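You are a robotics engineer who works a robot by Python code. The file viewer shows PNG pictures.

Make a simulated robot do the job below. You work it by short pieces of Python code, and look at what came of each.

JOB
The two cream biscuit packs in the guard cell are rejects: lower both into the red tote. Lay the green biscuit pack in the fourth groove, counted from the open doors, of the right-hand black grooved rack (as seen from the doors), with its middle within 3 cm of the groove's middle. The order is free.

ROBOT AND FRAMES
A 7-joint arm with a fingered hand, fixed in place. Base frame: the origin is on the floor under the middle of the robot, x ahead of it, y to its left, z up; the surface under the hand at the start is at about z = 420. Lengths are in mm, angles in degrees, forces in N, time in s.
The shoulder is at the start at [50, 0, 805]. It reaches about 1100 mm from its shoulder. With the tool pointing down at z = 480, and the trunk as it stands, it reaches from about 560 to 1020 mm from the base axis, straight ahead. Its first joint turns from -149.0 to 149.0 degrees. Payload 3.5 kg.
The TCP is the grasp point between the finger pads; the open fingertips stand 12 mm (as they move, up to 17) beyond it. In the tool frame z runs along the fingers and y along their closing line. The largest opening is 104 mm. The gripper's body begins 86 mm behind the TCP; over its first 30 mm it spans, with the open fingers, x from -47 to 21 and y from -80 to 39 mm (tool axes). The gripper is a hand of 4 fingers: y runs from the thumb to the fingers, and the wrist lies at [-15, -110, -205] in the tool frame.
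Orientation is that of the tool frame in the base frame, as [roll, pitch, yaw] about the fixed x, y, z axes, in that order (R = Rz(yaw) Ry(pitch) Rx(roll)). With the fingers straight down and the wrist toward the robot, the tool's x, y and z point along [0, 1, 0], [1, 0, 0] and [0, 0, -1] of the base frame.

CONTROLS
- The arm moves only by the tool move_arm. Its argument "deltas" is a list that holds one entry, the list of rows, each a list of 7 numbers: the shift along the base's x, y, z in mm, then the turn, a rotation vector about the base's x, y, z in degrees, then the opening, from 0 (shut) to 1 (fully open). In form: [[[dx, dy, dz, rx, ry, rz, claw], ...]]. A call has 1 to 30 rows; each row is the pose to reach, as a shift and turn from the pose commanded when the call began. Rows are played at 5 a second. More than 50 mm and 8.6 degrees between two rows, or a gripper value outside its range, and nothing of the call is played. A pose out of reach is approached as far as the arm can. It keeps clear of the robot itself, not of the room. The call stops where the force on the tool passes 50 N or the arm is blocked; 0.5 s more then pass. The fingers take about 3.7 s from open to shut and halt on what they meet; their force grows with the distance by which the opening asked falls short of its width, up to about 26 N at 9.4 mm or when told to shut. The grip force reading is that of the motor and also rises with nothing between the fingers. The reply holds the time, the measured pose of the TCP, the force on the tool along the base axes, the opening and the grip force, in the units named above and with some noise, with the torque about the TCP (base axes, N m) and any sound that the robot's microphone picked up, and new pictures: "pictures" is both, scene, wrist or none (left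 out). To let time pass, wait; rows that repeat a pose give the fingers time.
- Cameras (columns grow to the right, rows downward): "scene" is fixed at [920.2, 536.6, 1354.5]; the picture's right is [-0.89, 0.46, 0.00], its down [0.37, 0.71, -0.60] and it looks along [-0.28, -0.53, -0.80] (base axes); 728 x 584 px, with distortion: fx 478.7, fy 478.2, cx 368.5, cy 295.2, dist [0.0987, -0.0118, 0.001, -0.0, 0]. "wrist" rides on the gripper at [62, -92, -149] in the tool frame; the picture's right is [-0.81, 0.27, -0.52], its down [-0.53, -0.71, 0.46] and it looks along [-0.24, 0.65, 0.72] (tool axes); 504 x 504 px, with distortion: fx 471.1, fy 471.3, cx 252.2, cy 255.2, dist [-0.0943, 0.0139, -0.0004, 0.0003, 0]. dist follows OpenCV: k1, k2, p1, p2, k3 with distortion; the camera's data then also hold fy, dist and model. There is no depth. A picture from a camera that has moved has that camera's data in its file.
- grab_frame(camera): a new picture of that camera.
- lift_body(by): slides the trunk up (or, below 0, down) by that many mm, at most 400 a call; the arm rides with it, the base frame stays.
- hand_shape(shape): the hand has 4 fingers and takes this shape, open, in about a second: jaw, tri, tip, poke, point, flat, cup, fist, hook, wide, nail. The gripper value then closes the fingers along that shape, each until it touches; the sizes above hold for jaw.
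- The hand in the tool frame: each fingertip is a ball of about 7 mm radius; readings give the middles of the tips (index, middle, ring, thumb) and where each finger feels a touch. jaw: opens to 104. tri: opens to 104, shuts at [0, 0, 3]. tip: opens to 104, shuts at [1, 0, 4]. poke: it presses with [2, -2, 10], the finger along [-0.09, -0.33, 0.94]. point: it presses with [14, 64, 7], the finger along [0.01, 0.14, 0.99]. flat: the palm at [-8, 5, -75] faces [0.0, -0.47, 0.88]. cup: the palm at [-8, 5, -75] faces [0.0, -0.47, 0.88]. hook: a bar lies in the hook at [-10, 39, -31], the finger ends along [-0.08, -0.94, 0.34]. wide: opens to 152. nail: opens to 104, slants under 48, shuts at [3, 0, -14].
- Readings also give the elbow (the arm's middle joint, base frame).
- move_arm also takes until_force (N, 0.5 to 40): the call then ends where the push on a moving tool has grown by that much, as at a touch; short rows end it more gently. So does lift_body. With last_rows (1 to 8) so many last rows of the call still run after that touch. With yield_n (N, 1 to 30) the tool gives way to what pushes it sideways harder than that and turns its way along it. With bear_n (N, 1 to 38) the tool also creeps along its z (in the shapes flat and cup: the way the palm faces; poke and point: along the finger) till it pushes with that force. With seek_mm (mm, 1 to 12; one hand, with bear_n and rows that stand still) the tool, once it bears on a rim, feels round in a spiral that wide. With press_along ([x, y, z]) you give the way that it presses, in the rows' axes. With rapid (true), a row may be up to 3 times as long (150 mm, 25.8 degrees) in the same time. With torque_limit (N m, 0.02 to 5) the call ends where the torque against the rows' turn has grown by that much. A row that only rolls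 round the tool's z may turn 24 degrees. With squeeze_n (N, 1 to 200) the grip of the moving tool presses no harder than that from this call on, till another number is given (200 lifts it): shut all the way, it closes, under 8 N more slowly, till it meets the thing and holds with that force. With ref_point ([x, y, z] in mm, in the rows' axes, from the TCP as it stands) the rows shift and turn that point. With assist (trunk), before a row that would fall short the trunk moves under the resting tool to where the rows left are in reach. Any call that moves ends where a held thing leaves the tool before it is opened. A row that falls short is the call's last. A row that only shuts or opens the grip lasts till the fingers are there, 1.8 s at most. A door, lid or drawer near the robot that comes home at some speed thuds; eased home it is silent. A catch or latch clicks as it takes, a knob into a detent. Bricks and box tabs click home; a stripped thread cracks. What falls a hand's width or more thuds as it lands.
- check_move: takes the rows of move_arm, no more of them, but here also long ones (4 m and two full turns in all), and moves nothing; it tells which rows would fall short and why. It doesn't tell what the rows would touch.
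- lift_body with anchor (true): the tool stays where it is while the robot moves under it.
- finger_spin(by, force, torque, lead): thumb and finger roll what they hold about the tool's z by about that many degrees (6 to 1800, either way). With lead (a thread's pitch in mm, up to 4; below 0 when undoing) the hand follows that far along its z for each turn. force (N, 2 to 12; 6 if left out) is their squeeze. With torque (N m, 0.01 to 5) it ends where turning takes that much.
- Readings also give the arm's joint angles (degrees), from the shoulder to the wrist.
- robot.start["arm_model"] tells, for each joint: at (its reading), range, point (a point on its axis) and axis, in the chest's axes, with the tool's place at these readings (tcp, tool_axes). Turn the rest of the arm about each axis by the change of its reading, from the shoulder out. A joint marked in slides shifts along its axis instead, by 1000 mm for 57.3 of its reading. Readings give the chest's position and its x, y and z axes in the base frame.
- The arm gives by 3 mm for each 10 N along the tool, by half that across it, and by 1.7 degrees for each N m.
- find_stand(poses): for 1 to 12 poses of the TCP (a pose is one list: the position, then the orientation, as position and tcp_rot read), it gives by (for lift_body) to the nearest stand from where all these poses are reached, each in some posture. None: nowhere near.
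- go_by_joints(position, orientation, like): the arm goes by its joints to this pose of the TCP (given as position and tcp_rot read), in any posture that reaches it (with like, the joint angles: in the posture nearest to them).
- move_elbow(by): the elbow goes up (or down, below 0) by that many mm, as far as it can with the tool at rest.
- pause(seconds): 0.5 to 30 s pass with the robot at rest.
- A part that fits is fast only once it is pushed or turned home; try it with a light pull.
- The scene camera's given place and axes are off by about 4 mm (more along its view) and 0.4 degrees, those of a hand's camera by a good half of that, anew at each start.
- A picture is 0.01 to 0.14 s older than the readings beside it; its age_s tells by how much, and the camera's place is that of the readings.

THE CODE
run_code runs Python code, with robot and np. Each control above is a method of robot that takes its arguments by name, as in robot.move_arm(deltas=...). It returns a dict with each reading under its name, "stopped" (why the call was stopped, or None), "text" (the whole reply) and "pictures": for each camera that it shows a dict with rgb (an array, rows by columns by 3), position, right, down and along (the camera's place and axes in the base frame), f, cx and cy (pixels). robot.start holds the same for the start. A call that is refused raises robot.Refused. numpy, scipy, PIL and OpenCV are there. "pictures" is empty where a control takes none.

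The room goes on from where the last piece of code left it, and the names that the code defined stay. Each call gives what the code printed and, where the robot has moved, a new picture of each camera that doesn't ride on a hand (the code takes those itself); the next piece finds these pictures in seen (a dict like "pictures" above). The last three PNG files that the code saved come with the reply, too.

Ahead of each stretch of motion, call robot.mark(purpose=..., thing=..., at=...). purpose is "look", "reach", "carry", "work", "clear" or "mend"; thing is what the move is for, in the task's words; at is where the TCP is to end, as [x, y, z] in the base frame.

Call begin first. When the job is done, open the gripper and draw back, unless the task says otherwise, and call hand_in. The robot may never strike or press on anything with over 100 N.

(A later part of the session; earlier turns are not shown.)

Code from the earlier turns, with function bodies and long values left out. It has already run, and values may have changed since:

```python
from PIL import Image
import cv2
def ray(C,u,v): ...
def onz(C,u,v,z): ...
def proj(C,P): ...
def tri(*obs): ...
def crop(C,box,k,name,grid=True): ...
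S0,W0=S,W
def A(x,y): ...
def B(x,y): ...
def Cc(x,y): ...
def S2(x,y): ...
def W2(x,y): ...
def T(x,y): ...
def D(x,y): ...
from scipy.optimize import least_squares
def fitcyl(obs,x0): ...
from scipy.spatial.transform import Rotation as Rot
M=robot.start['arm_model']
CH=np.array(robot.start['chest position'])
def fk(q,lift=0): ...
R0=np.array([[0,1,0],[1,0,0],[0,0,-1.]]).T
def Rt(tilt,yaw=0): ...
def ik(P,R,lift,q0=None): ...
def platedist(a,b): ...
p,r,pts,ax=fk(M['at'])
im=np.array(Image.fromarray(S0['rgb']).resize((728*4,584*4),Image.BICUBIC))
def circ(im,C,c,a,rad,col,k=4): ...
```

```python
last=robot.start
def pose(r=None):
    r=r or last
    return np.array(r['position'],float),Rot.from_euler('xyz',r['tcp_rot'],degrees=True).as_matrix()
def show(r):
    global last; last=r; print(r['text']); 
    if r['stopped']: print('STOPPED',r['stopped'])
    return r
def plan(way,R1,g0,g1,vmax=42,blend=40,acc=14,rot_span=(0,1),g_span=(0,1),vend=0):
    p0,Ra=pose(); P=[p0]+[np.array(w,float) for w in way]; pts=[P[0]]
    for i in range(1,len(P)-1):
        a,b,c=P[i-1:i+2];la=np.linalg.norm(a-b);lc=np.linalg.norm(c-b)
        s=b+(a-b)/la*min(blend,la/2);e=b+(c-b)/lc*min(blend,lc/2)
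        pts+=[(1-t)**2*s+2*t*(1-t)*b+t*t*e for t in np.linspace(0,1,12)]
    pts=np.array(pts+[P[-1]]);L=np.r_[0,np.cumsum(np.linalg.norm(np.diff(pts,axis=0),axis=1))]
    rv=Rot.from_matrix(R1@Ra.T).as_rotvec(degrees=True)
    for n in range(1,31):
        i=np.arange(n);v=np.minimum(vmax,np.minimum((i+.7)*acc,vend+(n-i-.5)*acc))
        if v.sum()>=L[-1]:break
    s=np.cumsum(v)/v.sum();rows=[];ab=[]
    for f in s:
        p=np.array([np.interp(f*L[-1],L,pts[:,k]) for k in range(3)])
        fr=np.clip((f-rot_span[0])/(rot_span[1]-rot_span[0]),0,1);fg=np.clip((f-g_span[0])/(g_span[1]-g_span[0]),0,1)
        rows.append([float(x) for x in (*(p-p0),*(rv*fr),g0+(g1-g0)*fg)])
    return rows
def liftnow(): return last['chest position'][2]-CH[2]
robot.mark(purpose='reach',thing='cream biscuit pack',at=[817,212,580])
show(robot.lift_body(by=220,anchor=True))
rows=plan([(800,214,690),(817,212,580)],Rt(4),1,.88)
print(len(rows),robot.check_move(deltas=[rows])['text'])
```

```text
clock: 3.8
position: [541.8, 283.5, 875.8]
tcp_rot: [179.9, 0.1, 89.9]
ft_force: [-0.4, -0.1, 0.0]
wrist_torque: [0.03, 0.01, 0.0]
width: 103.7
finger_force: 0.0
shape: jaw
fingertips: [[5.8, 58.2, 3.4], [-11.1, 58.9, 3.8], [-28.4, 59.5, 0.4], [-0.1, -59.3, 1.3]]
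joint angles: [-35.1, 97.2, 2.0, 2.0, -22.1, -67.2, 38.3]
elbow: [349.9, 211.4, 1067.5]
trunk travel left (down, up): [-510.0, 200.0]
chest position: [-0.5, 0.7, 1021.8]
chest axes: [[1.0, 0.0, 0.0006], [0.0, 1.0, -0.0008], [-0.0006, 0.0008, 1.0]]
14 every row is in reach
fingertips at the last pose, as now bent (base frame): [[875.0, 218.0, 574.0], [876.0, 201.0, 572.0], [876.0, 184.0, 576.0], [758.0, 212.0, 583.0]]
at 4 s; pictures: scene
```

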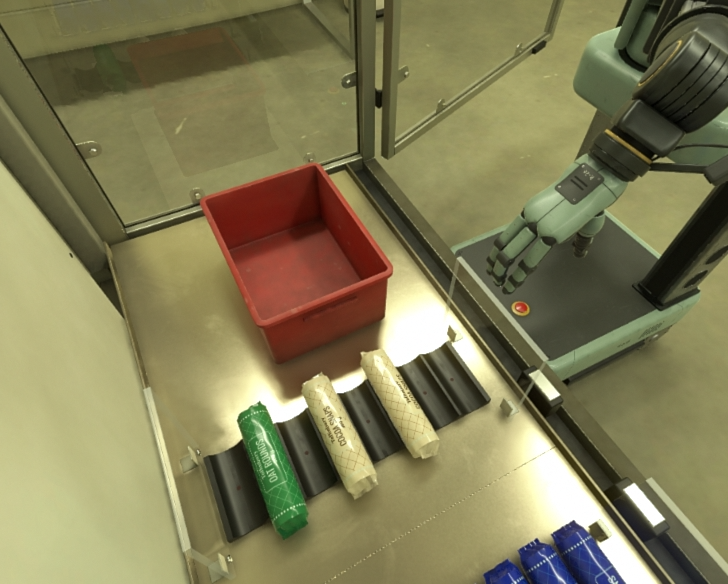

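```python
r=show(robot.move_arm(deltas=[rows],pictures='both'))
W1=r['pictures']['wrist'];S1=r['pictures']['scene'];r1=r
crop(W1,(0,0,504,504),2,'w.png');crop(S1,(250,60,728,500),3,'s.png')
```

```text
clock: 7.3
position: [816.4, 211.6, 580.5]
tcp_rot: [-175.8, 0.0, 90.3]
ft_force: [-0.7, 0.5, -0.6]
wrist_torque: [-0.01, 0.01, -0.02]
width: 94.0
finger_force: 0.1
shape: jaw
fingertips: [[6.2, 48.7, 5.7], [-10.9, 53.0, 3.7], [-26.8, 53.9, 0.0], [-0.2, -53.7, 3.3]]
joint angles: [-16.2, 71.9, 9.6, 9.6, -13.1, -40.9, 23.5]
elbow: [630.4, 167.6, 821.9]
joints allow a turn about the tool's z of: [90.0, -100.0]
trunk travel left (down, up): [-510.0, 200.0]
chest position: [-0.1, 0.6, 1021.8]
chest axes: [[1.0, 0.0, 0.0002], [0.0, 1.0, -0.0007], [-0.0002, 0.0007, 1.0]]
at 7 s; pictures: scene, w.png, s.png
```

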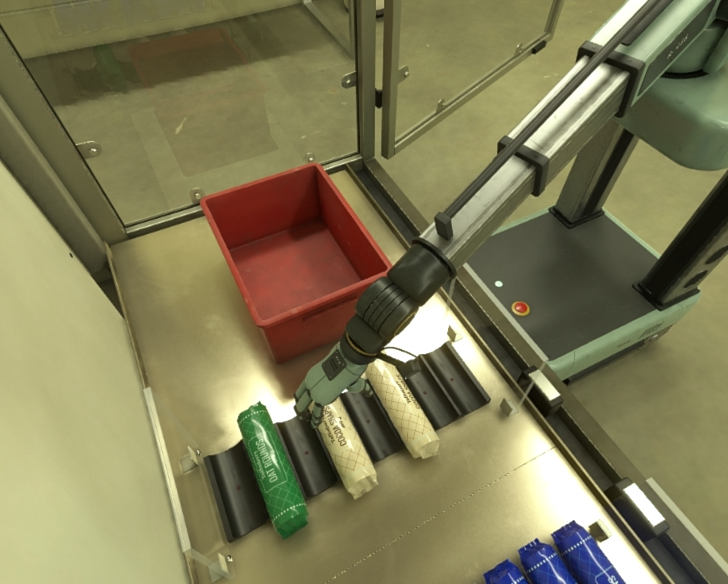

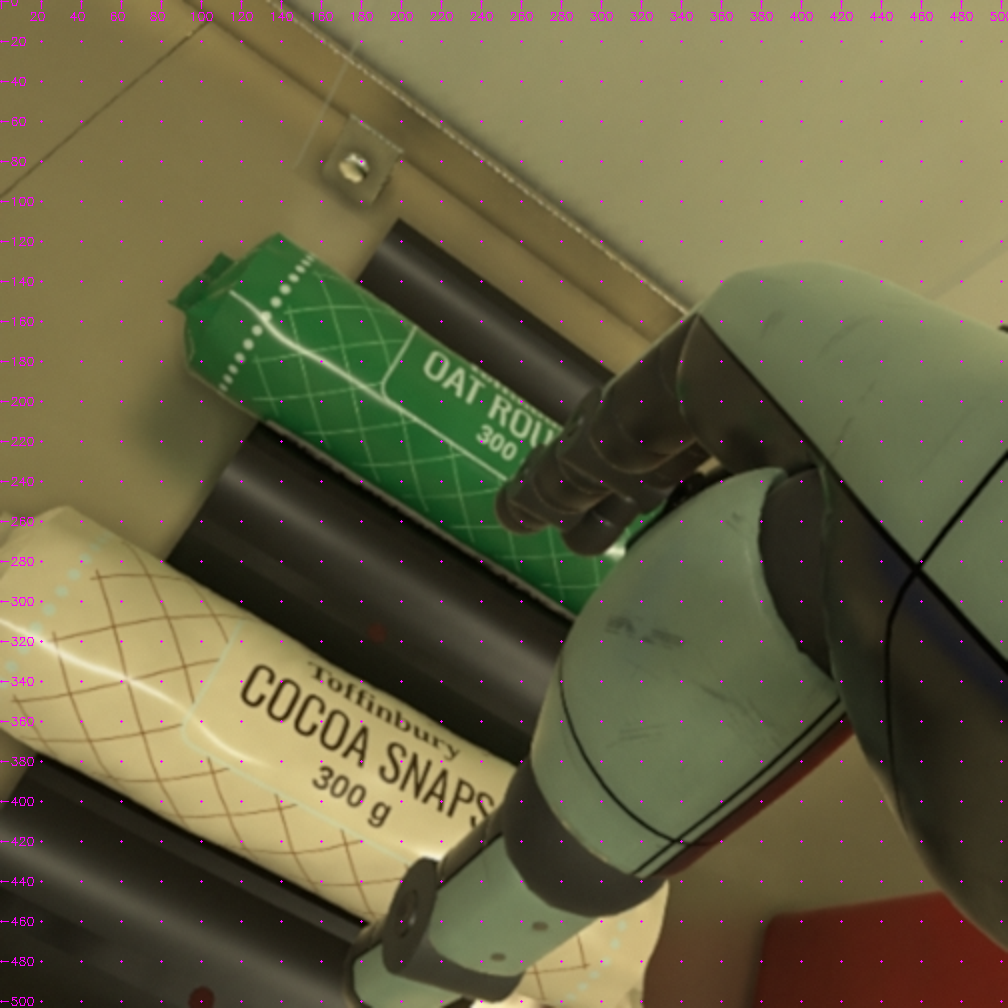

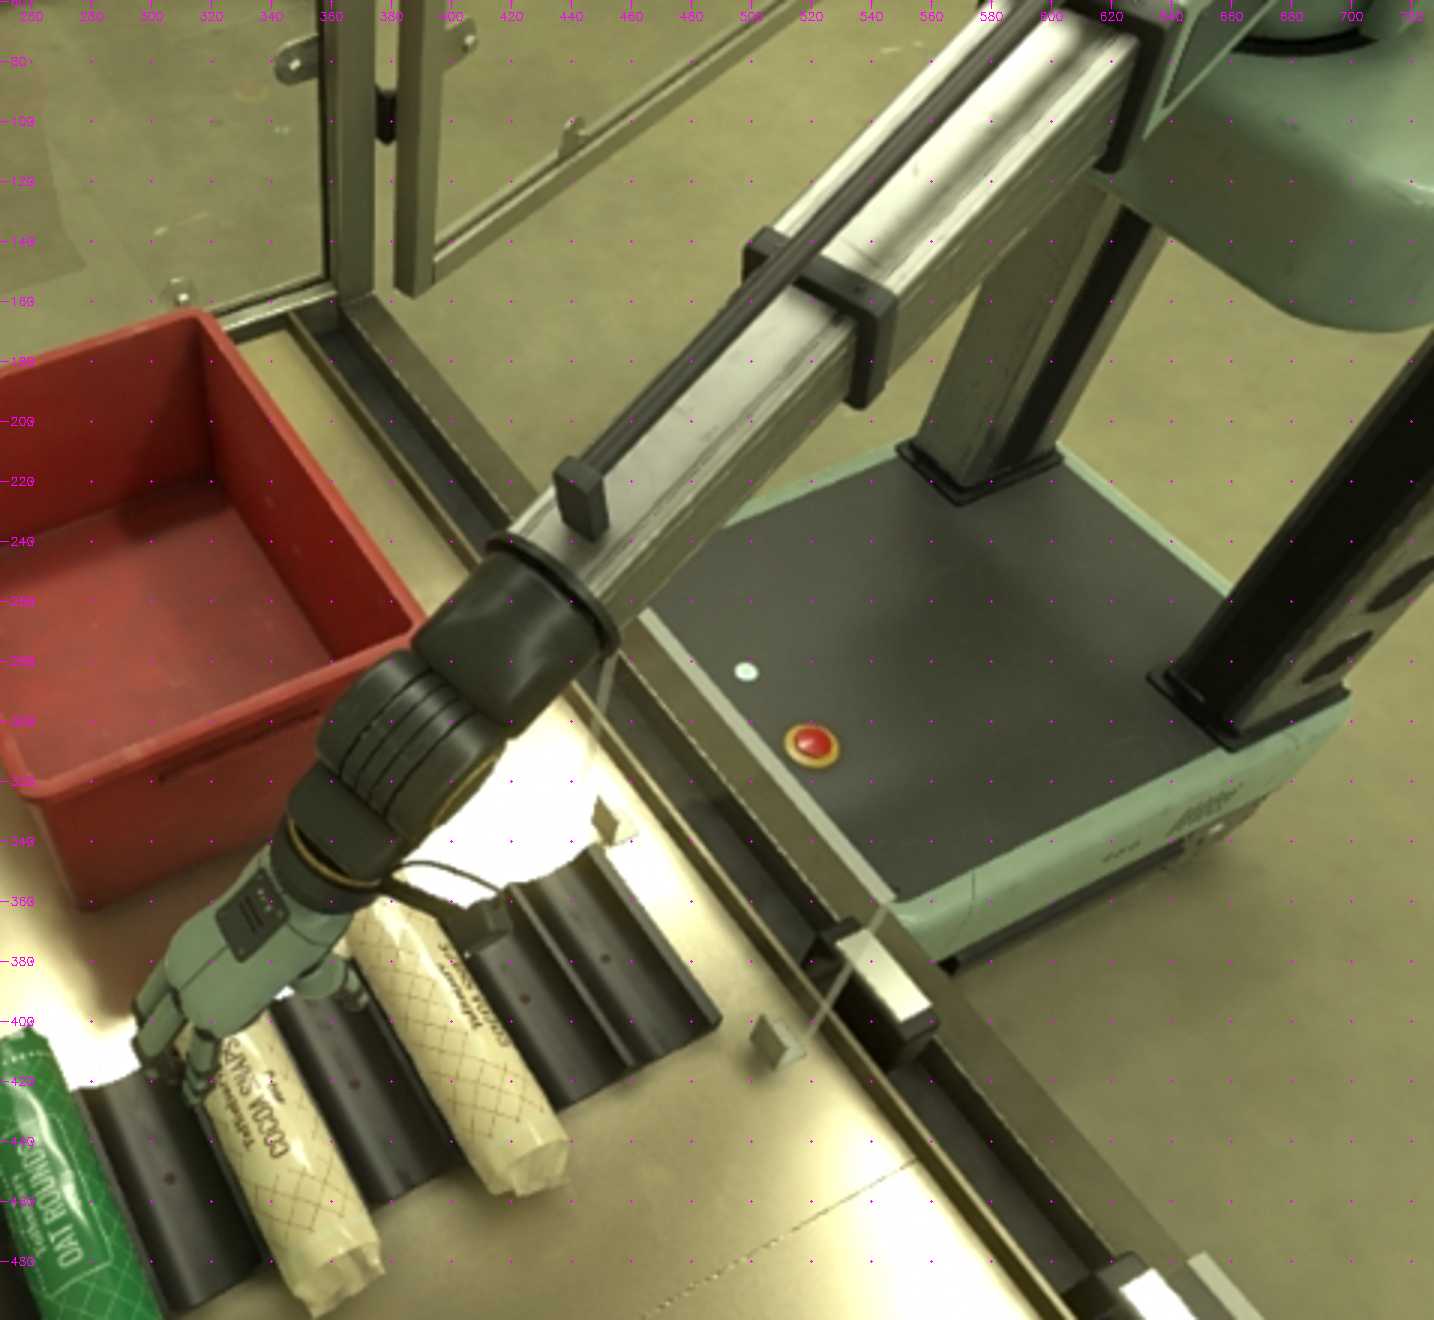

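```python
def E(x,y): return (W1,x/2-.5,y/2-.5)
pts={'dot2':[B(511,917),Cc(543,1172)],'dot4':[B(169,1088),Cc(702,820),E(202,999)],'dot6':[A(821,557),Cc(828,544),E(377,632)],
'corner':[A(349,1092),Cc(829,148),E(399,218)],'gO':[A(622,715),Cc(878,295),E(437,366)],'C5':[A(1040,503),Cc(756,548),E(259,686)],'S5':[A(937,292),Cc(930,655)],
'gframe':[A(704,722),Cc(833,313),E(383,392)],'ridge12':[B(722,1052),Cc(283,1152)],'plateN':[B(1238,720),Cc(60,1225)],'plateF':[A(103,1140),W2(513,113)],
'sp1':[T(343,651),D(727,379)],'sp2':[T(507,642),D(663,513)],'sp3':[T(641,740),D(502,514)]}
names=list(pts)
Rw={id(W0):pose(robot.start)[1],id(W1):pose(r1)[1]}
def adj(C,x,Rtool=None):
    C2=dict(C)
    if C['cx']>300: dp=x[0:3];dr=x[3:6]
    else:
        R=Rw[id(C)] if Rtool is None else Rtool;dp=R@x[6:9];dr=R@x[9:12]
    Q=Rot.from_rotvec(dr,degrees=True).as_matrix()
    C2['position']=np.array(C['position'])+dp
    for k in('right','down','along'):C2[k]=Q@np.array(C[k])
    return C2
def res(x):
    out=list(x[:12]/np.array([3,3,4,.3,.3,.3,1.7,1.7,1.7,.17,.17,.17]))
    cs={id(c):adj(c,x) for c in(S0,W0,W1)}
    for i,n in enumerate(names):
        for C,u,v in pts[n]: out+=list((proj(cs[id(C)],x[12+3*i:15+3*i])[0]-[u,v])/.6)
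    P=dict(zip(names,x[12:].reshape(-1,3)))
    out+=[(P['dot2'][2]-P['dot4'][2])/.3,(P['dot6'][2]-P['dot4'][2])/.3,(P['plateN'][2]-P['plateF'][2])/1]
    return out
x0=np.r_[np.zeros(12),np.concatenate([tri(*pts[n])[0] for n in names])]
sol=least_squares(res,x0);X=sol.x;print(X[:12].round(2),sol.cost)
sd=np.sqrt(np.diag(np.linalg.inv(sol.jac.T@sol.jac)))
for i,n in enumerate(names):print(n,x0[12+3*i:15+3*i],X[12+3*i:15+3*i].round(1),sd[12+3*i:15+3*i].round(1))
aj=lambda o:(adj(o[0],X),o[1],o[2])
print('green',fitcyl([aj(o) for o in [A(437,475),A(592,920),A(622,385),A(815,860),Cc(790,212),Cc(1020,358),Cc(715,341),Cc(1030,545),E(358,284),E(545,415),E(268,420),E(575,612)]],946))
print('c5',fitcyl([aj(o) for o in [A(830,290),A(1030,730),A(1000,200),A(1222,620),Cc(662,443),Cc(985,640),Cc(572,605),Cc(930,818),E(167,560),E(518,767),E(40,753),E(365,922)]],815))
print('c3',fitcyl([aj(o) for o in [B(170,835),B(390,1240),B(337,760),B(572,1145),Cc(497,749),Cc(872,960),Cc(395,937),Cc(808,1160)]],685))
print('green dotted rings',onz(*aj(A(490,318)),505).round(),onz(*aj(A(715,893)),505).round())
print('c3 text',onz(*aj(Cc(555,955)),495).round(),onz(*aj(Cc(765,1062)),495).round())
for z in (590,600,610):
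    print(z,[onz(*aj(T(*p)),z).round()[:2] for p in ((128,300),(680,125),(1040,642),(405,905))], onz(*aj(D(487,315)),z).round()[:2],onz(*aj(D(442,630)),z).round()[:2])
for z in (420,430,440): print(z,[onz(*aj(o),z).round(1)[:2] for o in (W2(310,247),W2(10,650),S2(1108,895),S2(655,1165),E(0,197),E(205,27))])
```

```text
[ 3.46 -0.73  1.65  0.17 -0.42  0.2   0.25 -1.13  0.5   0.03  0.08 -0.16] 10.656887643043278
dot2 [619.3 208.3 445.8] [624.2 204.1 426.1] [1.8 2.  2.8]
dot4 [753.2 207.  442.3] [758.2 204.4 426.1] [1.6 1.8 2.8]
dot6 [881.7 207.3 443.8] [891.8 204.7 426.1] [1.9 1.7 2.8]
corner [1052.4  282.1  454. ] [1064.9  282.9  441.7] [2.3 1.7 2.6]
gO [950.3 242.5 501.7] [961.3 241.4 488.4] [2.1 1.7 2.6]
C5 [821.  243.2 501.7] [828.9 241.3 486.1] [1.8 1.7 3. ]
S5 [819.4 170.2 501.6] [828.7 166.6 486.7] [2.  2.  3.1]
gframe [930.8 254.1 499.2] [941.3 252.8 484.5] [2.  1.6 2.6]
ridge12 [587.5 282.9 457. ] [591.5 280.2 437.3] [1.8 2.  3.6]
plateN [505.7 334.3 691.5] [507.2 332.7 678.6] [1.6 1.7 2.3]
plateF [1063.8  331.5  685.8] [1074.7  332.3  678.8] [2.  1.7 2.3]
sp1 [ 830.9 -268.8  445.6] [ 842.2 -283.4  427.1] [2.6 4.  4.3]
sp2 [ 758.  -237.7  445. ] [ 767.7 -252.5  425.5] [2.4 3.9 4.3]
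sp3 [ 723.9 -151.6  445.1] [ 732.5 -164.8  425.3] [2.2 3.4 4.2]
green (array([958.3, 460.7,  30.1]), array([ 0.2,  0.8,  0.4,  0.9, -1.1,  2. ,  0.4,  0.2, -0.9, -1.1,  0.1,
       -1.9]))
c5 (array([824.8, 459.4,  32.2]), array([-0.5,  0.1, -1.5,  0.6,  0.2,  2.2,  0.7,  0.4, -0.9, -1. ,  0. ,
       -0.3]))
c3 (array([691.2, 457.3,  32.3]), array([-1.7,  0.9, -0. , -0.9,  0. ,  0.8,  0.1,  0.8]))
green dotted rings [956. 117. 505.] [954. 302. 505.]
c3 text [661. 244. 495.] [663. 172. 495.]
590 [array([ 874., -384.]), array([ 598., -383.]), array([600., -11.]), array([877.,  -9.])] [710.  -8.] [615.  -9.]
600 [array([ 874., -372.]), array([ 602., -371.]), array([604.,  -3.]), array([878.,  -2.])] [704.  -0.] [612.  -1.]
610 [array([ 875., -360.]), array([ 607., -359.]), array([608.,   4.]), array([878.,   5.])] [698.   8.] [608.   7.]
420 [array([1125.7,  412.1]), array([667.1, 409.3]), array([461.9, 410.4]), array([941.3, 411.1]), array([968.3, 412.3]), array([1120.9,  411.4])]
430 [array([1114.5,  410.9]), array([663.5, 408.2]), array([466.9, 411.7]), array([941.1, 412.4]), array([960.9, 407.9]), array([1108.7,  407. ])]
440 [array([1103.3,  409.8]), array([659.8, 407.1]), array([471.8, 413. ]), array([940.9, 413.8]), array([953.5, 403.5]), array([1096.4,  402.6])]
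at 7 s; pictures: none, as the robot has not moved
```

```python
for n in ('dot4','dot6','corner','gO','C5','gframe'): print(n,tri(*pts[n][1:]))
def tips(r): 
    p,R=pose(r);return p+np.array(r['fingertips'])@R.T
ims=[]
for C,r_,box in((S0,robot.start,(470,200,610,320)),(S1,r1,(270,340,410,460))):
    x0_,y0_,x1_,y1_=box;k=6
    im=np.array(Image.fromarray(C['rgb'][y0_:y1_,x0_:x1_]).resize(((x1_-x0_)*k,(y1_-y0_)*k),Image.BICUBIC))
    for CC,col in((C,(255,0,0)),(adj(C,X),(0,255,255))):
        for u in proj(CC,tips(r_)): cv2.circle(im,tuple(((u-[x0_,y0_]+.5)*k).astype(int)),3,col,-1)
    ims.append(im)
Image.fromarray(np.hstack(ims)).save('a.png')
def platedist(a,b):
    s=a+np.linspace(0,1,200)[:,None]*(b-a)
    c=np.clip(s,[502,92,420],[513,337,682]);return np.linalg.norm(s-c,axis=1).min()
for lift,tilt,P in((218,4,(824,209,460)),(400,12,(691,209,460)),(400,8,(691,209,460)),(360,12,(691,209,460)),(180,0,(958,209,460)),(200,0,(958,209,460)),(200,-5,(958,209,460)),(180,10,(758,209,460)),(360,4,(790,-190,458)),(400,4,(790,-190,458)),(400,12,(695,-190,458))):
    q=ik(np.array(P),Rt(tilt),lift);_,_,pp,ax=fk(q,lift)
    print(lift,tilt,P,q.round(1),'wrist',pp[5].round(),'plate',round(platedist(pp[1],pp[5])))
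```

```text
dot4 (array([759.3, 202.9, 426.6]), [0.8, 0.8])
dot6 (array([895.6, 201.6, 422.1]), [1.2, 1.2])
corner (array([1050.5,  280.9,  456.4]), [0.1, 0.1])
gO (array([958.3, 240.6, 493.5]), [0.2, 0.2])
C5 (array([830.1, 239.6, 486.4]), [0.8, 0.8])
gframe (array([936.8, 252.5, 492.7]), [0.8, 0.8])
218 4 (824, 209, 460) [-15.8  63.6  11.1  11.1 -16.1 -32.6  27. ] wrist [728. 194. 672.] plate 90
400 12 (691, 209, 460) [-18.5  49.4  11.5  11.5 -17.5 -26.6  32.6] wrist [626. 194. 684.] plate 77
400 8 (691, 209, 460) [-18.9  48.4  11.2  11.2 -24.3 -22.6  39.3] wrist [610. 194. 679.] plate 64
360 12 (691, 209, 460) [-18.5  51.7  10.7  10.7 -16.3 -28.8  31.2] wrist [626. 194. 684.] plate 73
180 0 (958, 209, 460) [-13.6  68.8  13.8  13.8 -14.9 -33.4  23.4] wrist [847. 194. 665.] plate 109
200 0 (958, 209, 460) [-13.6  67.6  14.   14.  -15.4 -32.3  24. ] wrist [847. 194. 665.] plate 115
200 -5 (958, 209, 460) [-13.9  66.5  13.7  13.7 -20.9 -26.9  29.1] wrist [830. 194. 655.] plate 105
180 10 (758, 209, 460) [-16.9  65.5   9.5   9.5 -11.9 -40.1  24.2] wrist [685. 194. 681.] plate 73
360 4 (790, -190, 458) [  17.7   53.9   12.5   12.5 -156.    24.   142.8] wrist [ 694. -205.  671.] plate 270
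400 4 (790, -190, 458) [  17.8   51.8   13.2   13.2 -153.9   22.1  140.5] wrist [ 694. -205.  671.] plate 275
400 12 (695, -190, 458) [ 19.6  49.7  11.7  11.7  18.  -27.1 -34.1] wrist [ 630. -205.  682.] plate 276
at 7 s; pictures: a.png
```

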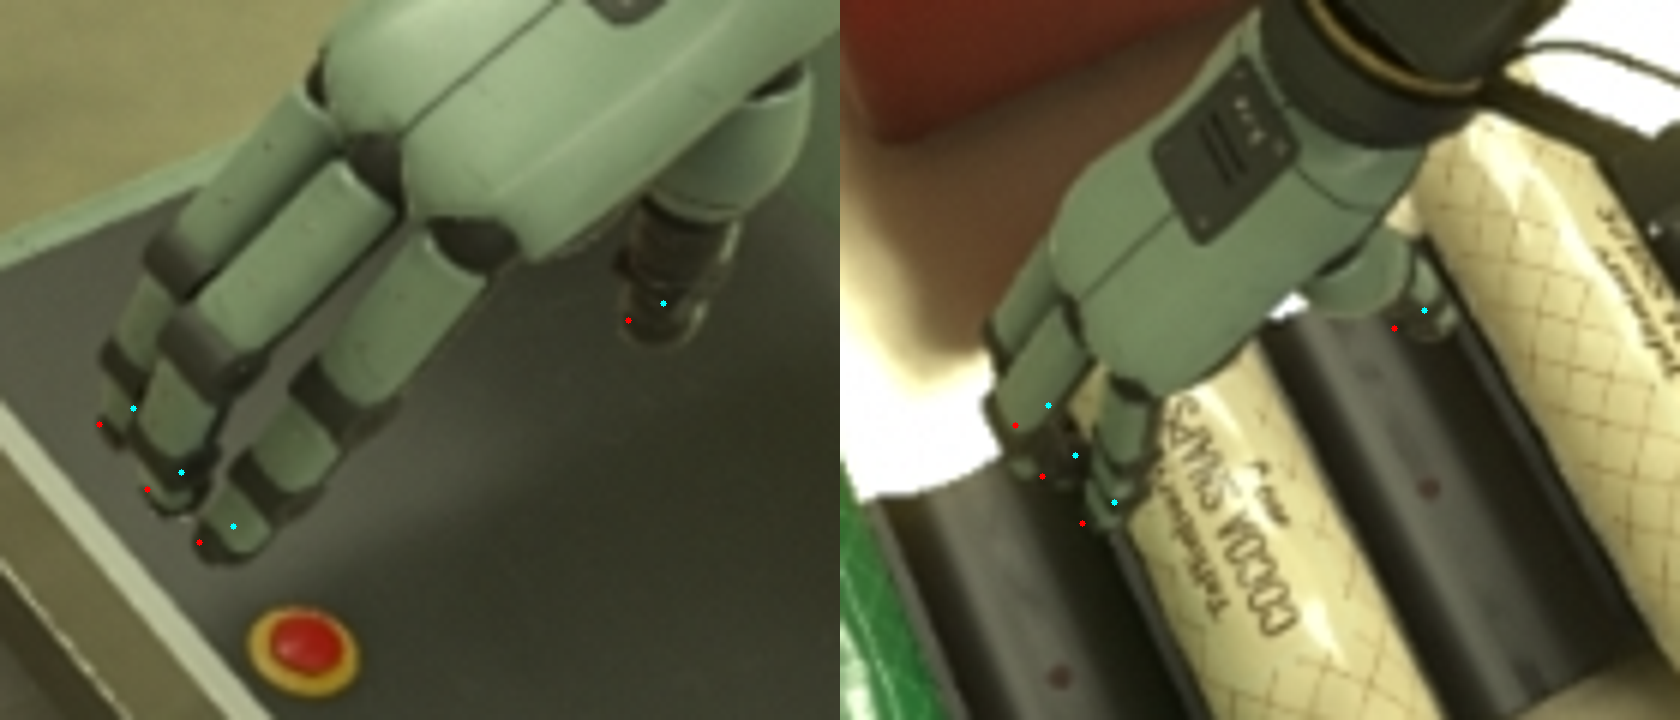

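```python
robot.mark(purpose='reach',thing='cream biscuit pack',at=[824,209,460])
r=show(robot.move_arm(deltas=[plan([(824,209,520),(824,209,460)],Rt(3),.88,.88,vmax=25,acc=9,blend=20)],pictures='wrist'))
crop(r['pictures']['wrist'],(0,0,504,504),2,'w0.png',False)
if not r['stopped'] and np.linalg.norm(r['ft_force'])<3:
    r=show(robot.move_arm(deltas=[[[0,0,0,0,0,0,0]]],squeeze_n=14,pictures='both'))
    crop(r['pictures']['wrist'],(0,0,504,504),2,'w.png',False);crop(r['pictures']['scene'],(230,280,470,540),4,'s.png',False)
```

```text
clock: 9.2
position: [824.4, 210.4, 460.7]
tcp_rot: [-177.0, -0.2, 89.7]
ft_force: [0.5, -0.1, 0.7]
wrist_torque: [0.0, -0.02, -0.01]
width: 94.0
finger_force: 0.0
shape: jaw
fingertips: [[6.2, 48.7, 5.7], [-10.9, 53.0, 3.7], [-26.8, 53.9, 0.0], [-0.2, -53.7, 3.3]]
joint angles: [-16.0, 63.4, 11.0, 11.0, -16.9, -31.6, 28.2]
elbow: [640.7, 166.6, 716.3]
joints allow a turn about the tool's z of: [70.0, -80.0]
trunk travel left (down, up): [-510.0, 200.0]
chest position: [0.0, 0.6, 1021.8]
chest axes: [[1.0, 0.0, 0.0001], [0.0, 1.0, -0.0007], [-0.0001, 0.0007, 1.0]]
clock: 11.5
position: [824.5, 210.5, 460.5]
tcp_rot: [-177.0, -0.3, 89.7]
ft_force: [-0.1, -0.3, 1.5]
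mean force: [-0.11, -0.07, 0.09]
wrist_torque: [0.01, -0.05, 0.04]
width: 67.2
finger_force: 14.2
shape: jaw
fingertips: [[5.7, 42.2, 6.3], [-11.2, 37.7, 3.0], [-26.5, 38.7, 0.3], [0.1, -34.3, 3.0]]
touch: [[6.1, 31.7, -6.9], [-10.9, 33.9, 4.0], [-27.4, 32.7, 1.2], [1.0, -28.8, 3.4]]
joint angles: [-16.0, 63.4, 11.0, 11.0, -16.8, -31.5, 28.1]
elbow: [640.7, 166.6, 716.3]
joints allow a turn about the tool's z of: [70.0, -80.0]
trunk travel left (down, up): [-510.0, 200.0]
chest position: [-0.1, 0.6, 1021.8]
chest axes: [[1.0, 0.0, 0.0002], [0.0, 1.0, -0.0007], [-0.0002, 0.0007, 1.0]]
at 11 s; pictures: scene, w0.png, w.png, s.png
```

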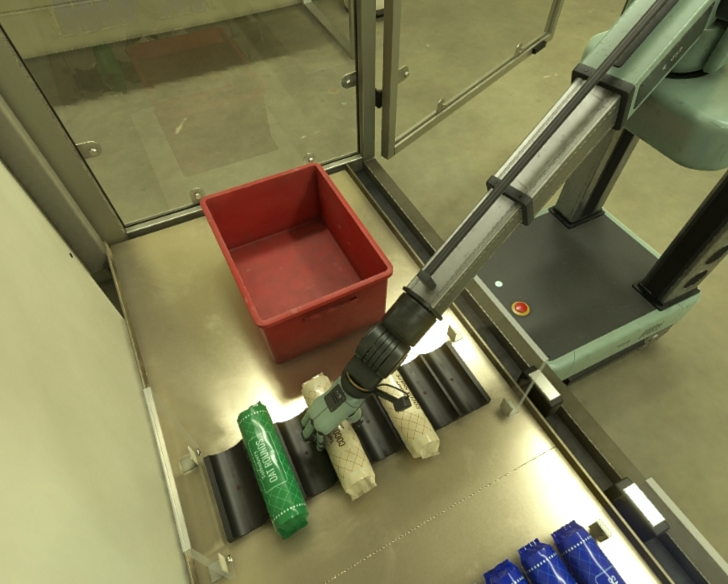

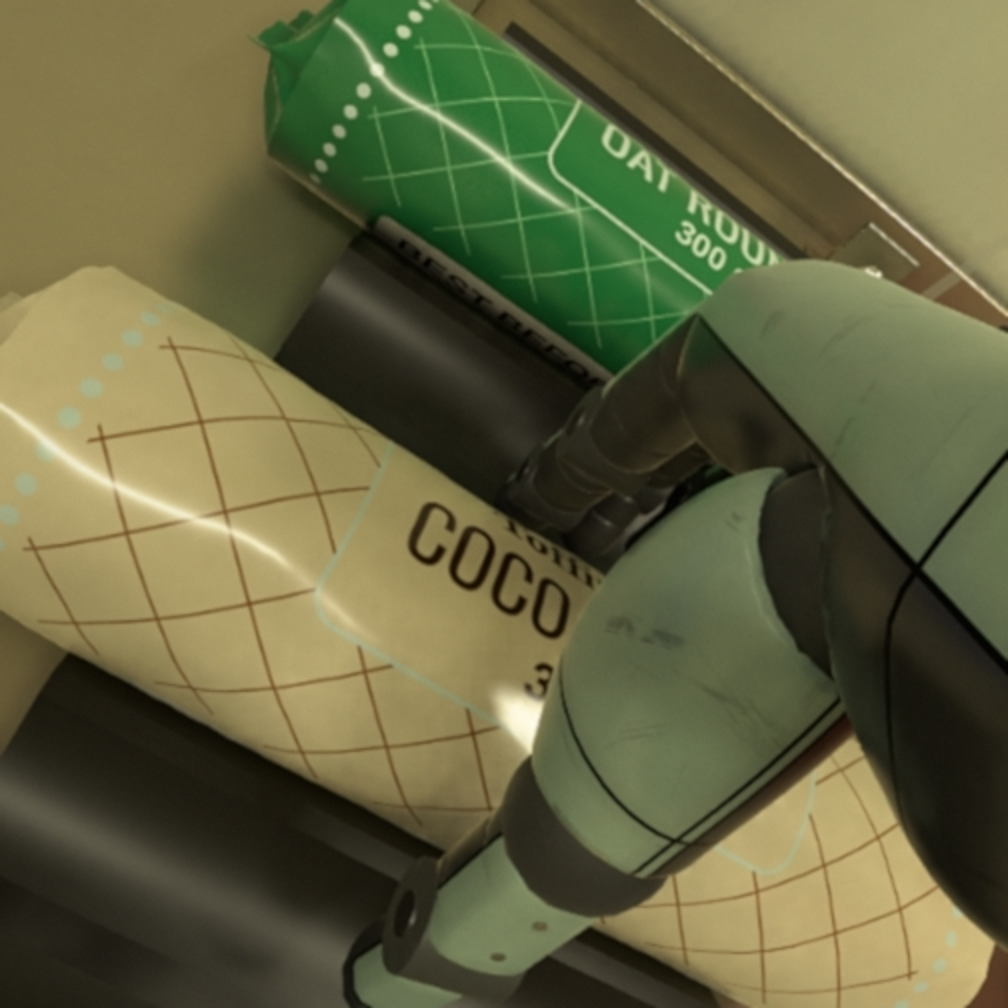

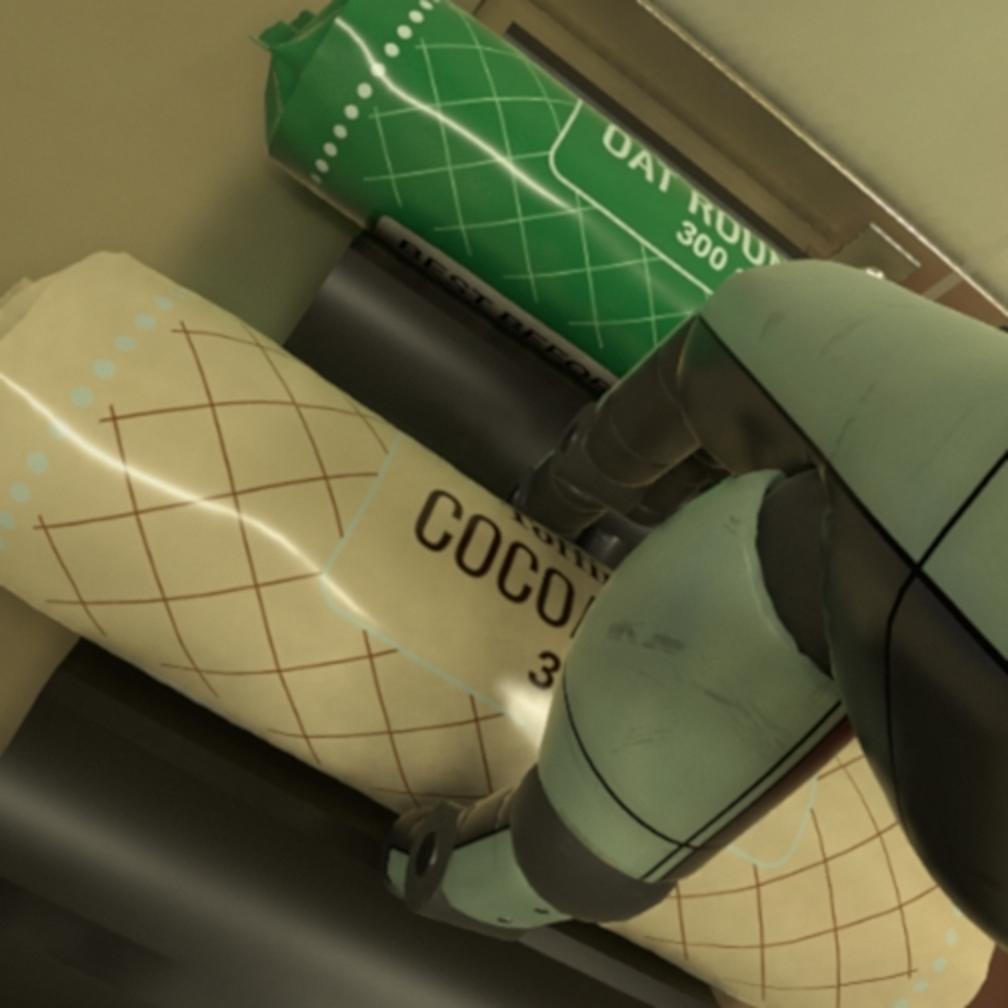

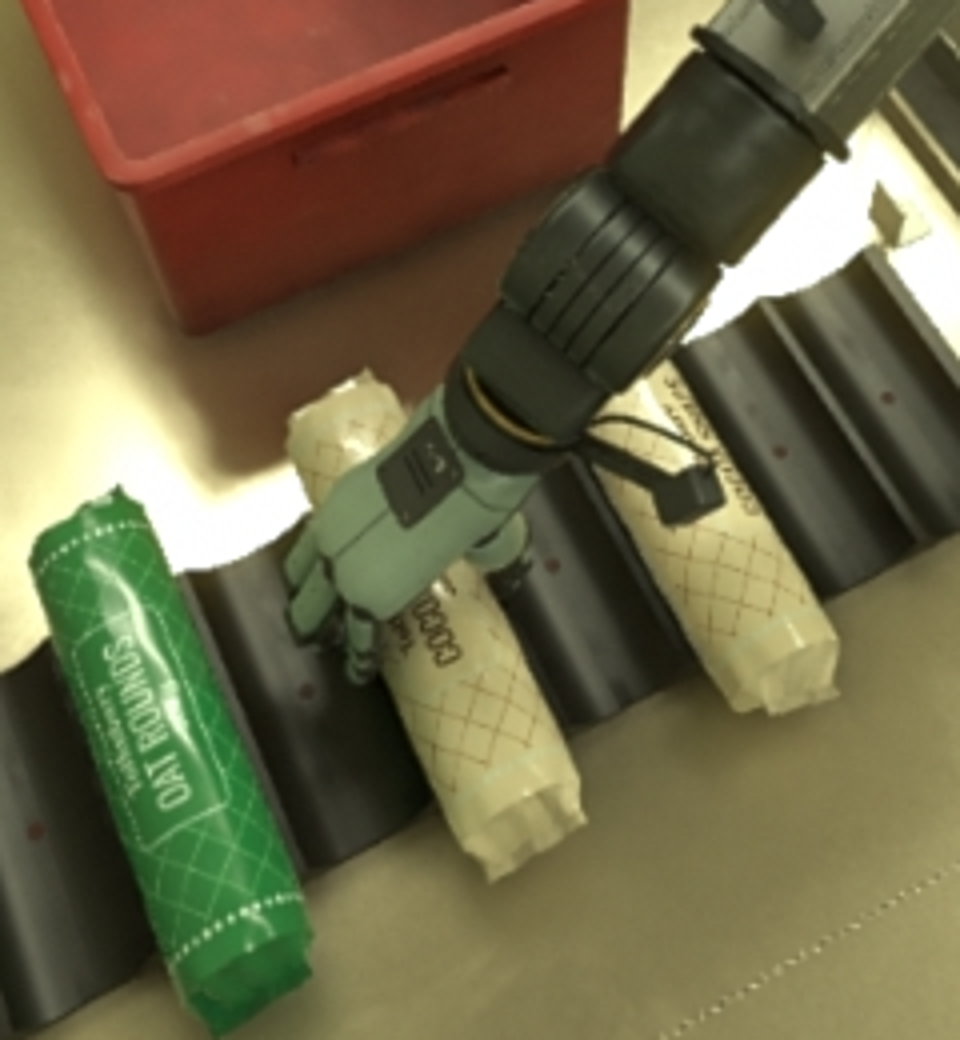

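```python
robot.mark(purpose='carry',thing='cream biscuit pack',at=[792,-190,458])
show(robot.lift_body(by=160))
w=robot.grab_frame(camera='wrist')['pictures']['wrist'];crop(w,(0,0,504,504),2,'w.png',False)
rows=plan([(820,195,675),(792,-190,675),(792,-190,480)],Rt(4),0,0,blend=55,vmax=40,acc=12)
print(len(rows),robot.check_move(deltas=[rows])['text']);print((np.array(rows)[:,:3]+pose()[0]).round())
```

```text
clock: 13.8
position: [825.4, 209.2, 618.1]
tcp_rot: [-177.0, -0.3, 89.7]
ft_force: [-0.2, 0.3, -2.9]
wrist_torque: [0.04, 0.01, 0.02]
width: 66.6
finger_force: 14.2
shape: jaw
fingertips: [[5.1, 40.8, 7.2], [-11.2, 37.7, 3.0], [-26.9, 38.2, 0.3], [0.1, -34.3, 3.0]]
touch: [[5.2, 32.3, -7.3], [-11.4, 33.1, 4.2], [-26.9, 32.2, 0.5], [0.8, -28.8, 2.8]]
joint angles: [-16.0, 63.3, 11.1, 11.1, -16.9, -31.4, 28.2]
elbow: [636.8, 170.1, 876.0]
trunk travel left (down, up): [-670.0, 40.0]
chest position: [0.2, 0.8, 1183.3]
chest axes: [[1.0, 0.0, -0.0001], [0.0, 1.0, -0.0007], [0.0001, 0.0007, 1.0]]
19 would fall short: row 18, 19 (row 18: the arm would meet the robot's body; short by 10.0 mm and 0.0 degrees; the last pose is in reach with the trunk moved by -100.0 mm; with assist the robot looks for a place from which the rows are in reach)
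fingertips at the last pose, as now bent (base frame): [[832.0, -185.0, 472.0], [829.0, -201.0, 476.0], [830.0, -217.0, 480.0], [758.0, -189.0, 481.0]]
[[ 825.  207.  626.]
 [ 823.  203.  645.]
 [ 820.  184.  668.]
 [ 816.  146.  675.]
 [ 814.  108.  675.]
 [ 811.   70.  675.]
 [ 808.   32.  675.]
 [ 805.   -6.  675.]
 [ 803.  -45.  675.]
 [ 800.  -83.  675.]
 [ 797. -121.  675.]
 [ 794. -159.  672.]
 [ 792. -186.  646.]
 [ 792. -190.  608.]
 [ 792. -190.  570.]
 [ 792. -190.  532.]
 [ 792. -190.  503.]
 [ 792. -190.  486.]
 [ 792. -190.  480.]]
at 14 s; pictures: scene, w.png
```

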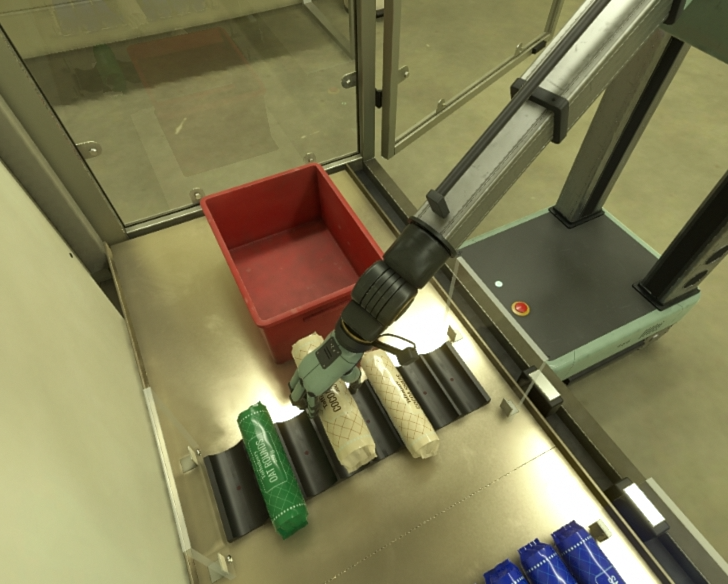

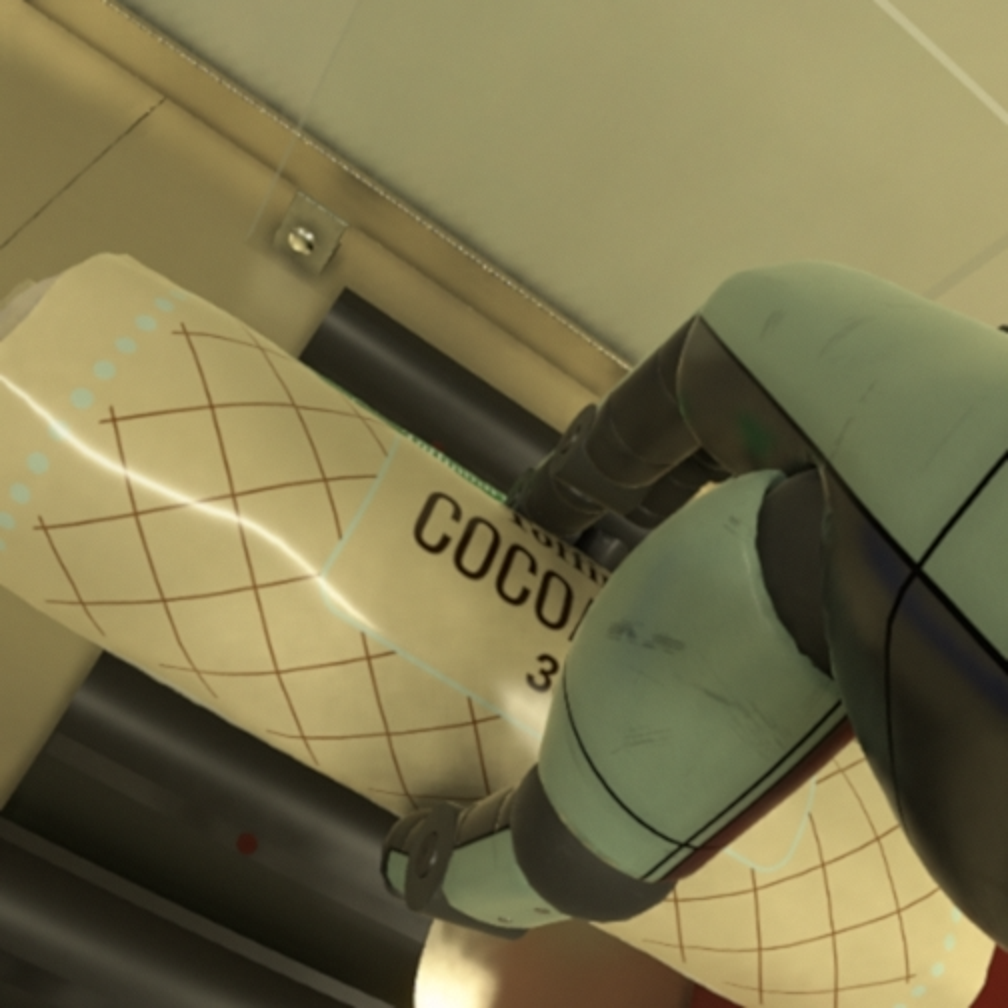

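```python
def chk(P,R):
    p,Ra=pose();row=[*(np.array(P)-p),*Rot.from_matrix(R@Ra.T).as_rotvec(degrees=True),0]
    return robot.check_move(deltas=[[[float(x) for x in row]]])['text'].split('\n')[0][:130]
L=liftnow();print(L)
for P,t in(((792,-190,455),4),((792,-190,455),8),((695,-190,455),12),((692,209,459),12),((692,209,459),15)):
    for dl in (0,40,60,80,100):
        q=ik(np.array(P),Rt(t),L-dl,last['joint angles']);_,_,pp,ax=fk(q,L-dl)
        print(P,t,round(L-dl),q[1].round(1),'plate',round(platedist(pp[1],pp[5])),chk(np.array(P)+[0,0,dl],Rt(t)))
```

```text
379.5
(792, -190, 455) 4 380 52.8 plate 272 would fall short: row 1 (row 1: the arm would meet the robot's body; short by 69.0 mm and 0.0 degrees; the last pose is in reach w
(792, -190, 455) 4 340 55.0 plate 267 would fall short: row 1 (row 1: the arm would meet the robot's body; short by 4.0 mm and 0.0 degrees; the last pose is in reach wi
(792, -190, 455) 4 320 56.1 plate 265 every row is in reach
(792, -190, 455) 4 300 57.3 plate 262 every row is in reach
(792, -190, 455) 4 280 58.5 plate 260 every row is in reach
(792, -190, 455) 8 380 53.7 plate 274 would fall short: row 1 (row 1: the arm would meet the robot's body; short by 42.0 mm and 0.0 degrees; the last pose is in reach w
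(792, -190, 455) 8 340 55.9 plate 269 every row is in reach
(792, -190, 455) 8 320 57.0 plate 267 every row is in reach
(792, -190, 455) 8 300 58.2 plate 264 every row is in reach
(792, -190, 455) 8 280 59.4 plate 262 every row is in reach
(695, -190, 455) 12 380 50.7 plate 274 would fall short: row 1 (row 1: the arm would meet the robot's body; short by 122.0 mm and 3.0 degrees; the last pose is in reach 
(695, -190, 455) 12 340 53.0 plate 270 would fall short: row 1 (row 1: the arm would meet the robot's body; short by 72.0 mm and 1.0 degrees; the last pose is in reach w
(695, -190, 455) 12 320 54.2 plate 269 would fall short: row 1 (row 1: the arm would meet the robot's body; short by 42.0 mm and 1.0 degrees; the last pose is in reach w
(695, -190, 455) 12 300 55.4 plate 267 would fall short: row 1 (row 1: the arm would meet the robot's body; short by 6.0 mm and 0.0 degrees; the last pose is in reach wi
(695, -190, 455) 12 280 56.7 plate 265 every row is in reach
(692, 209, 459) 12 380 50.5 plate 75 would fall short: row 1 (row 1: the arm would meet the robot's body; short by 73.0 mm and 3.0 degrees; the last pose is in reach w
(692, 209, 459) 12 340 52.9 plate 71 would fall short: row 1 (row 1: the arm would meet the robot's body; short by 38.0 mm and 2.0 degrees; the last pose is in reach w
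(692, 209, 459) 12 320 54.1 plate 70 would fall short: row 1 (row 1: the arm would meet the robot's body; short by 20.0 mm and 1.0 degrees; the last pose is in reach w
(692, 209, 459) 12 300 55.3 plate 68 every row is in reach
(692, 209, 459) 12 280 56.6 plate 65 every row is in reach
(692, 209, 459) 15 380 51.2 plate 84 would fall short: row 1 (row 1: the arm would meet the robot's body; short by 65.0 mm and 3.0 degrees; the last pose is in reach w
(692, 209, 459) 15 340 53.5 plate 80 would fall short: row 1 (row 1: the arm would meet the robot's body; short by 28.0 mm and 2.0 degrees; the last pose is in reach w
(692, 209, 459) 15 320 54.8 plate 78 would fall short: row 1 (row 1: the arm would meet the robot's body; short by 8.0 mm and 1.0 degrees; the last pose is in reach wi
(692, 209, 459) 15 300 56.0 plate 76 every row is in reach
(692, 209, 459) 15 280 57.3 plate 73 every row is in reach
at 14 s; pictures: scene
```

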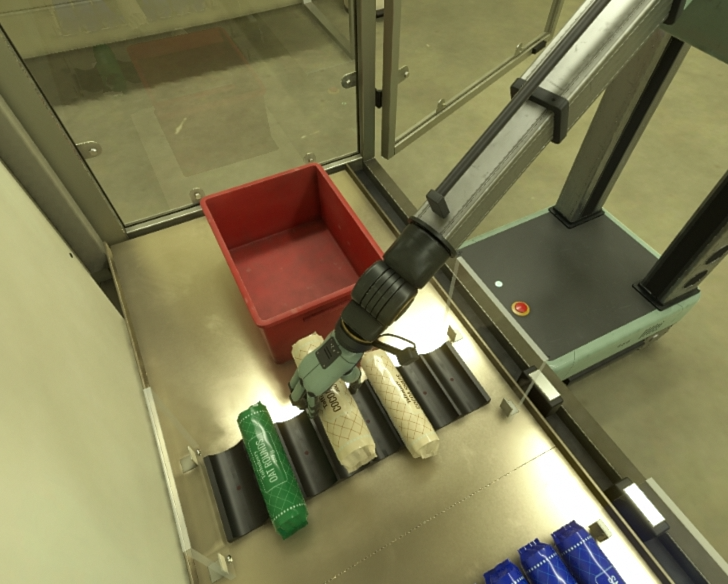

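```python
robot.mark(purpose='carry',thing='cream biscuit pack',at=[792,-190,457])
r=show(robot.move_arm(deltas=[plan([(820,195,670),(792,-190,670),(792,-190,582)],Rt(4),0,0,blend=50,vmax=40,acc=12)],pictures='both'))
crop(r['pictures']['wrist'],(0,0,504,504),2,'w0.png',False)
if not r['stopped'] and r['width']>60:
    show(robot.lift_body(by=-105))
    crop(robot.grab_frame(camera='wrist')['pictures']['wrist'],(0,0,504,504),2,'w.png',False)
    crop(robot.grab_frame(camera='scene')['pictures']['scene'],(180,120,420,380),4,'s.png',False)
```

```text
clock: 17.9
position: [791.5, -190.1, 584.0]
tcp_rot: [-175.8, 0.4, 89.9]
ft_force: [-0.3, 0.7, -2.6]
wrist_torque: [-0.02, -0.03, 0.03]
width: 66.4
finger_force: 14.2
shape: jaw
fingertips: [[5.8, 42.4, 6.4], [-11.2, 37.7, 3.0], [-26.9, 38.2, 0.3], [0.1, -34.3, 3.0]]
touch: [[6.6, 32.3, -7.5], [-10.5, 32.6, 3.9], [-26.7, 33.3, 2.0], [0.4, -29.3, 3.1]]
joint angles: [17.5, 60.3, 10.9, 10.9, 18.4, -29.8, -31.0]
elbow: [613.0, -178.3, 844.7]
joints allow a turn about the tool's z of: [10.0, -60.0]
trunk travel left (down, up): [-670.0, 40.0]
chest position: [0.2, 0.2, 1183.3]
chest axes: [[1.0, 0.0, -0.0001], [0.0, 1.0, 0.0], [0.0001, 0.0, 1.0]]
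clock: 19.6
position: [792.3, -190.5, 481.6]
tcp_rot: [-175.8, 0.4, 89.9]
ft_force: [-0.7, -0.1, -2.4]
wrist_torque: [0.06, 0.01, 0.0]
width: 66.2
finger_force: 13.9
shape: jaw
fingertips: [[5.8, 42.4, 6.4], [-11.2, 37.7, 3.0], [-26.9, 38.2, 0.3], [0.1, -34.3, 3.0]]
touch: [[6.0, 31.9, -7.2], [-11.0, 32.8, 4.1], [-26.4, 32.9, 0.4], [0.4, -28.4, 3.2]]
joint angles: [17.5, 60.3, 10.9, 10.9, 18.4, -29.8, -31.0]
elbow: [612.1, -180.8, 742.7]
trunk travel left (down, up): [-565.0, 145.0]
chest position: [-0.7, -0.6, 1078.7]
chest axes: [[1.0, 0.0, 0.0], [0.0, 1.0, 0.0], [0.0, 0.0, 1.0]]
at 20 s; pictures: scene, w0.png, w.png, s.png
```

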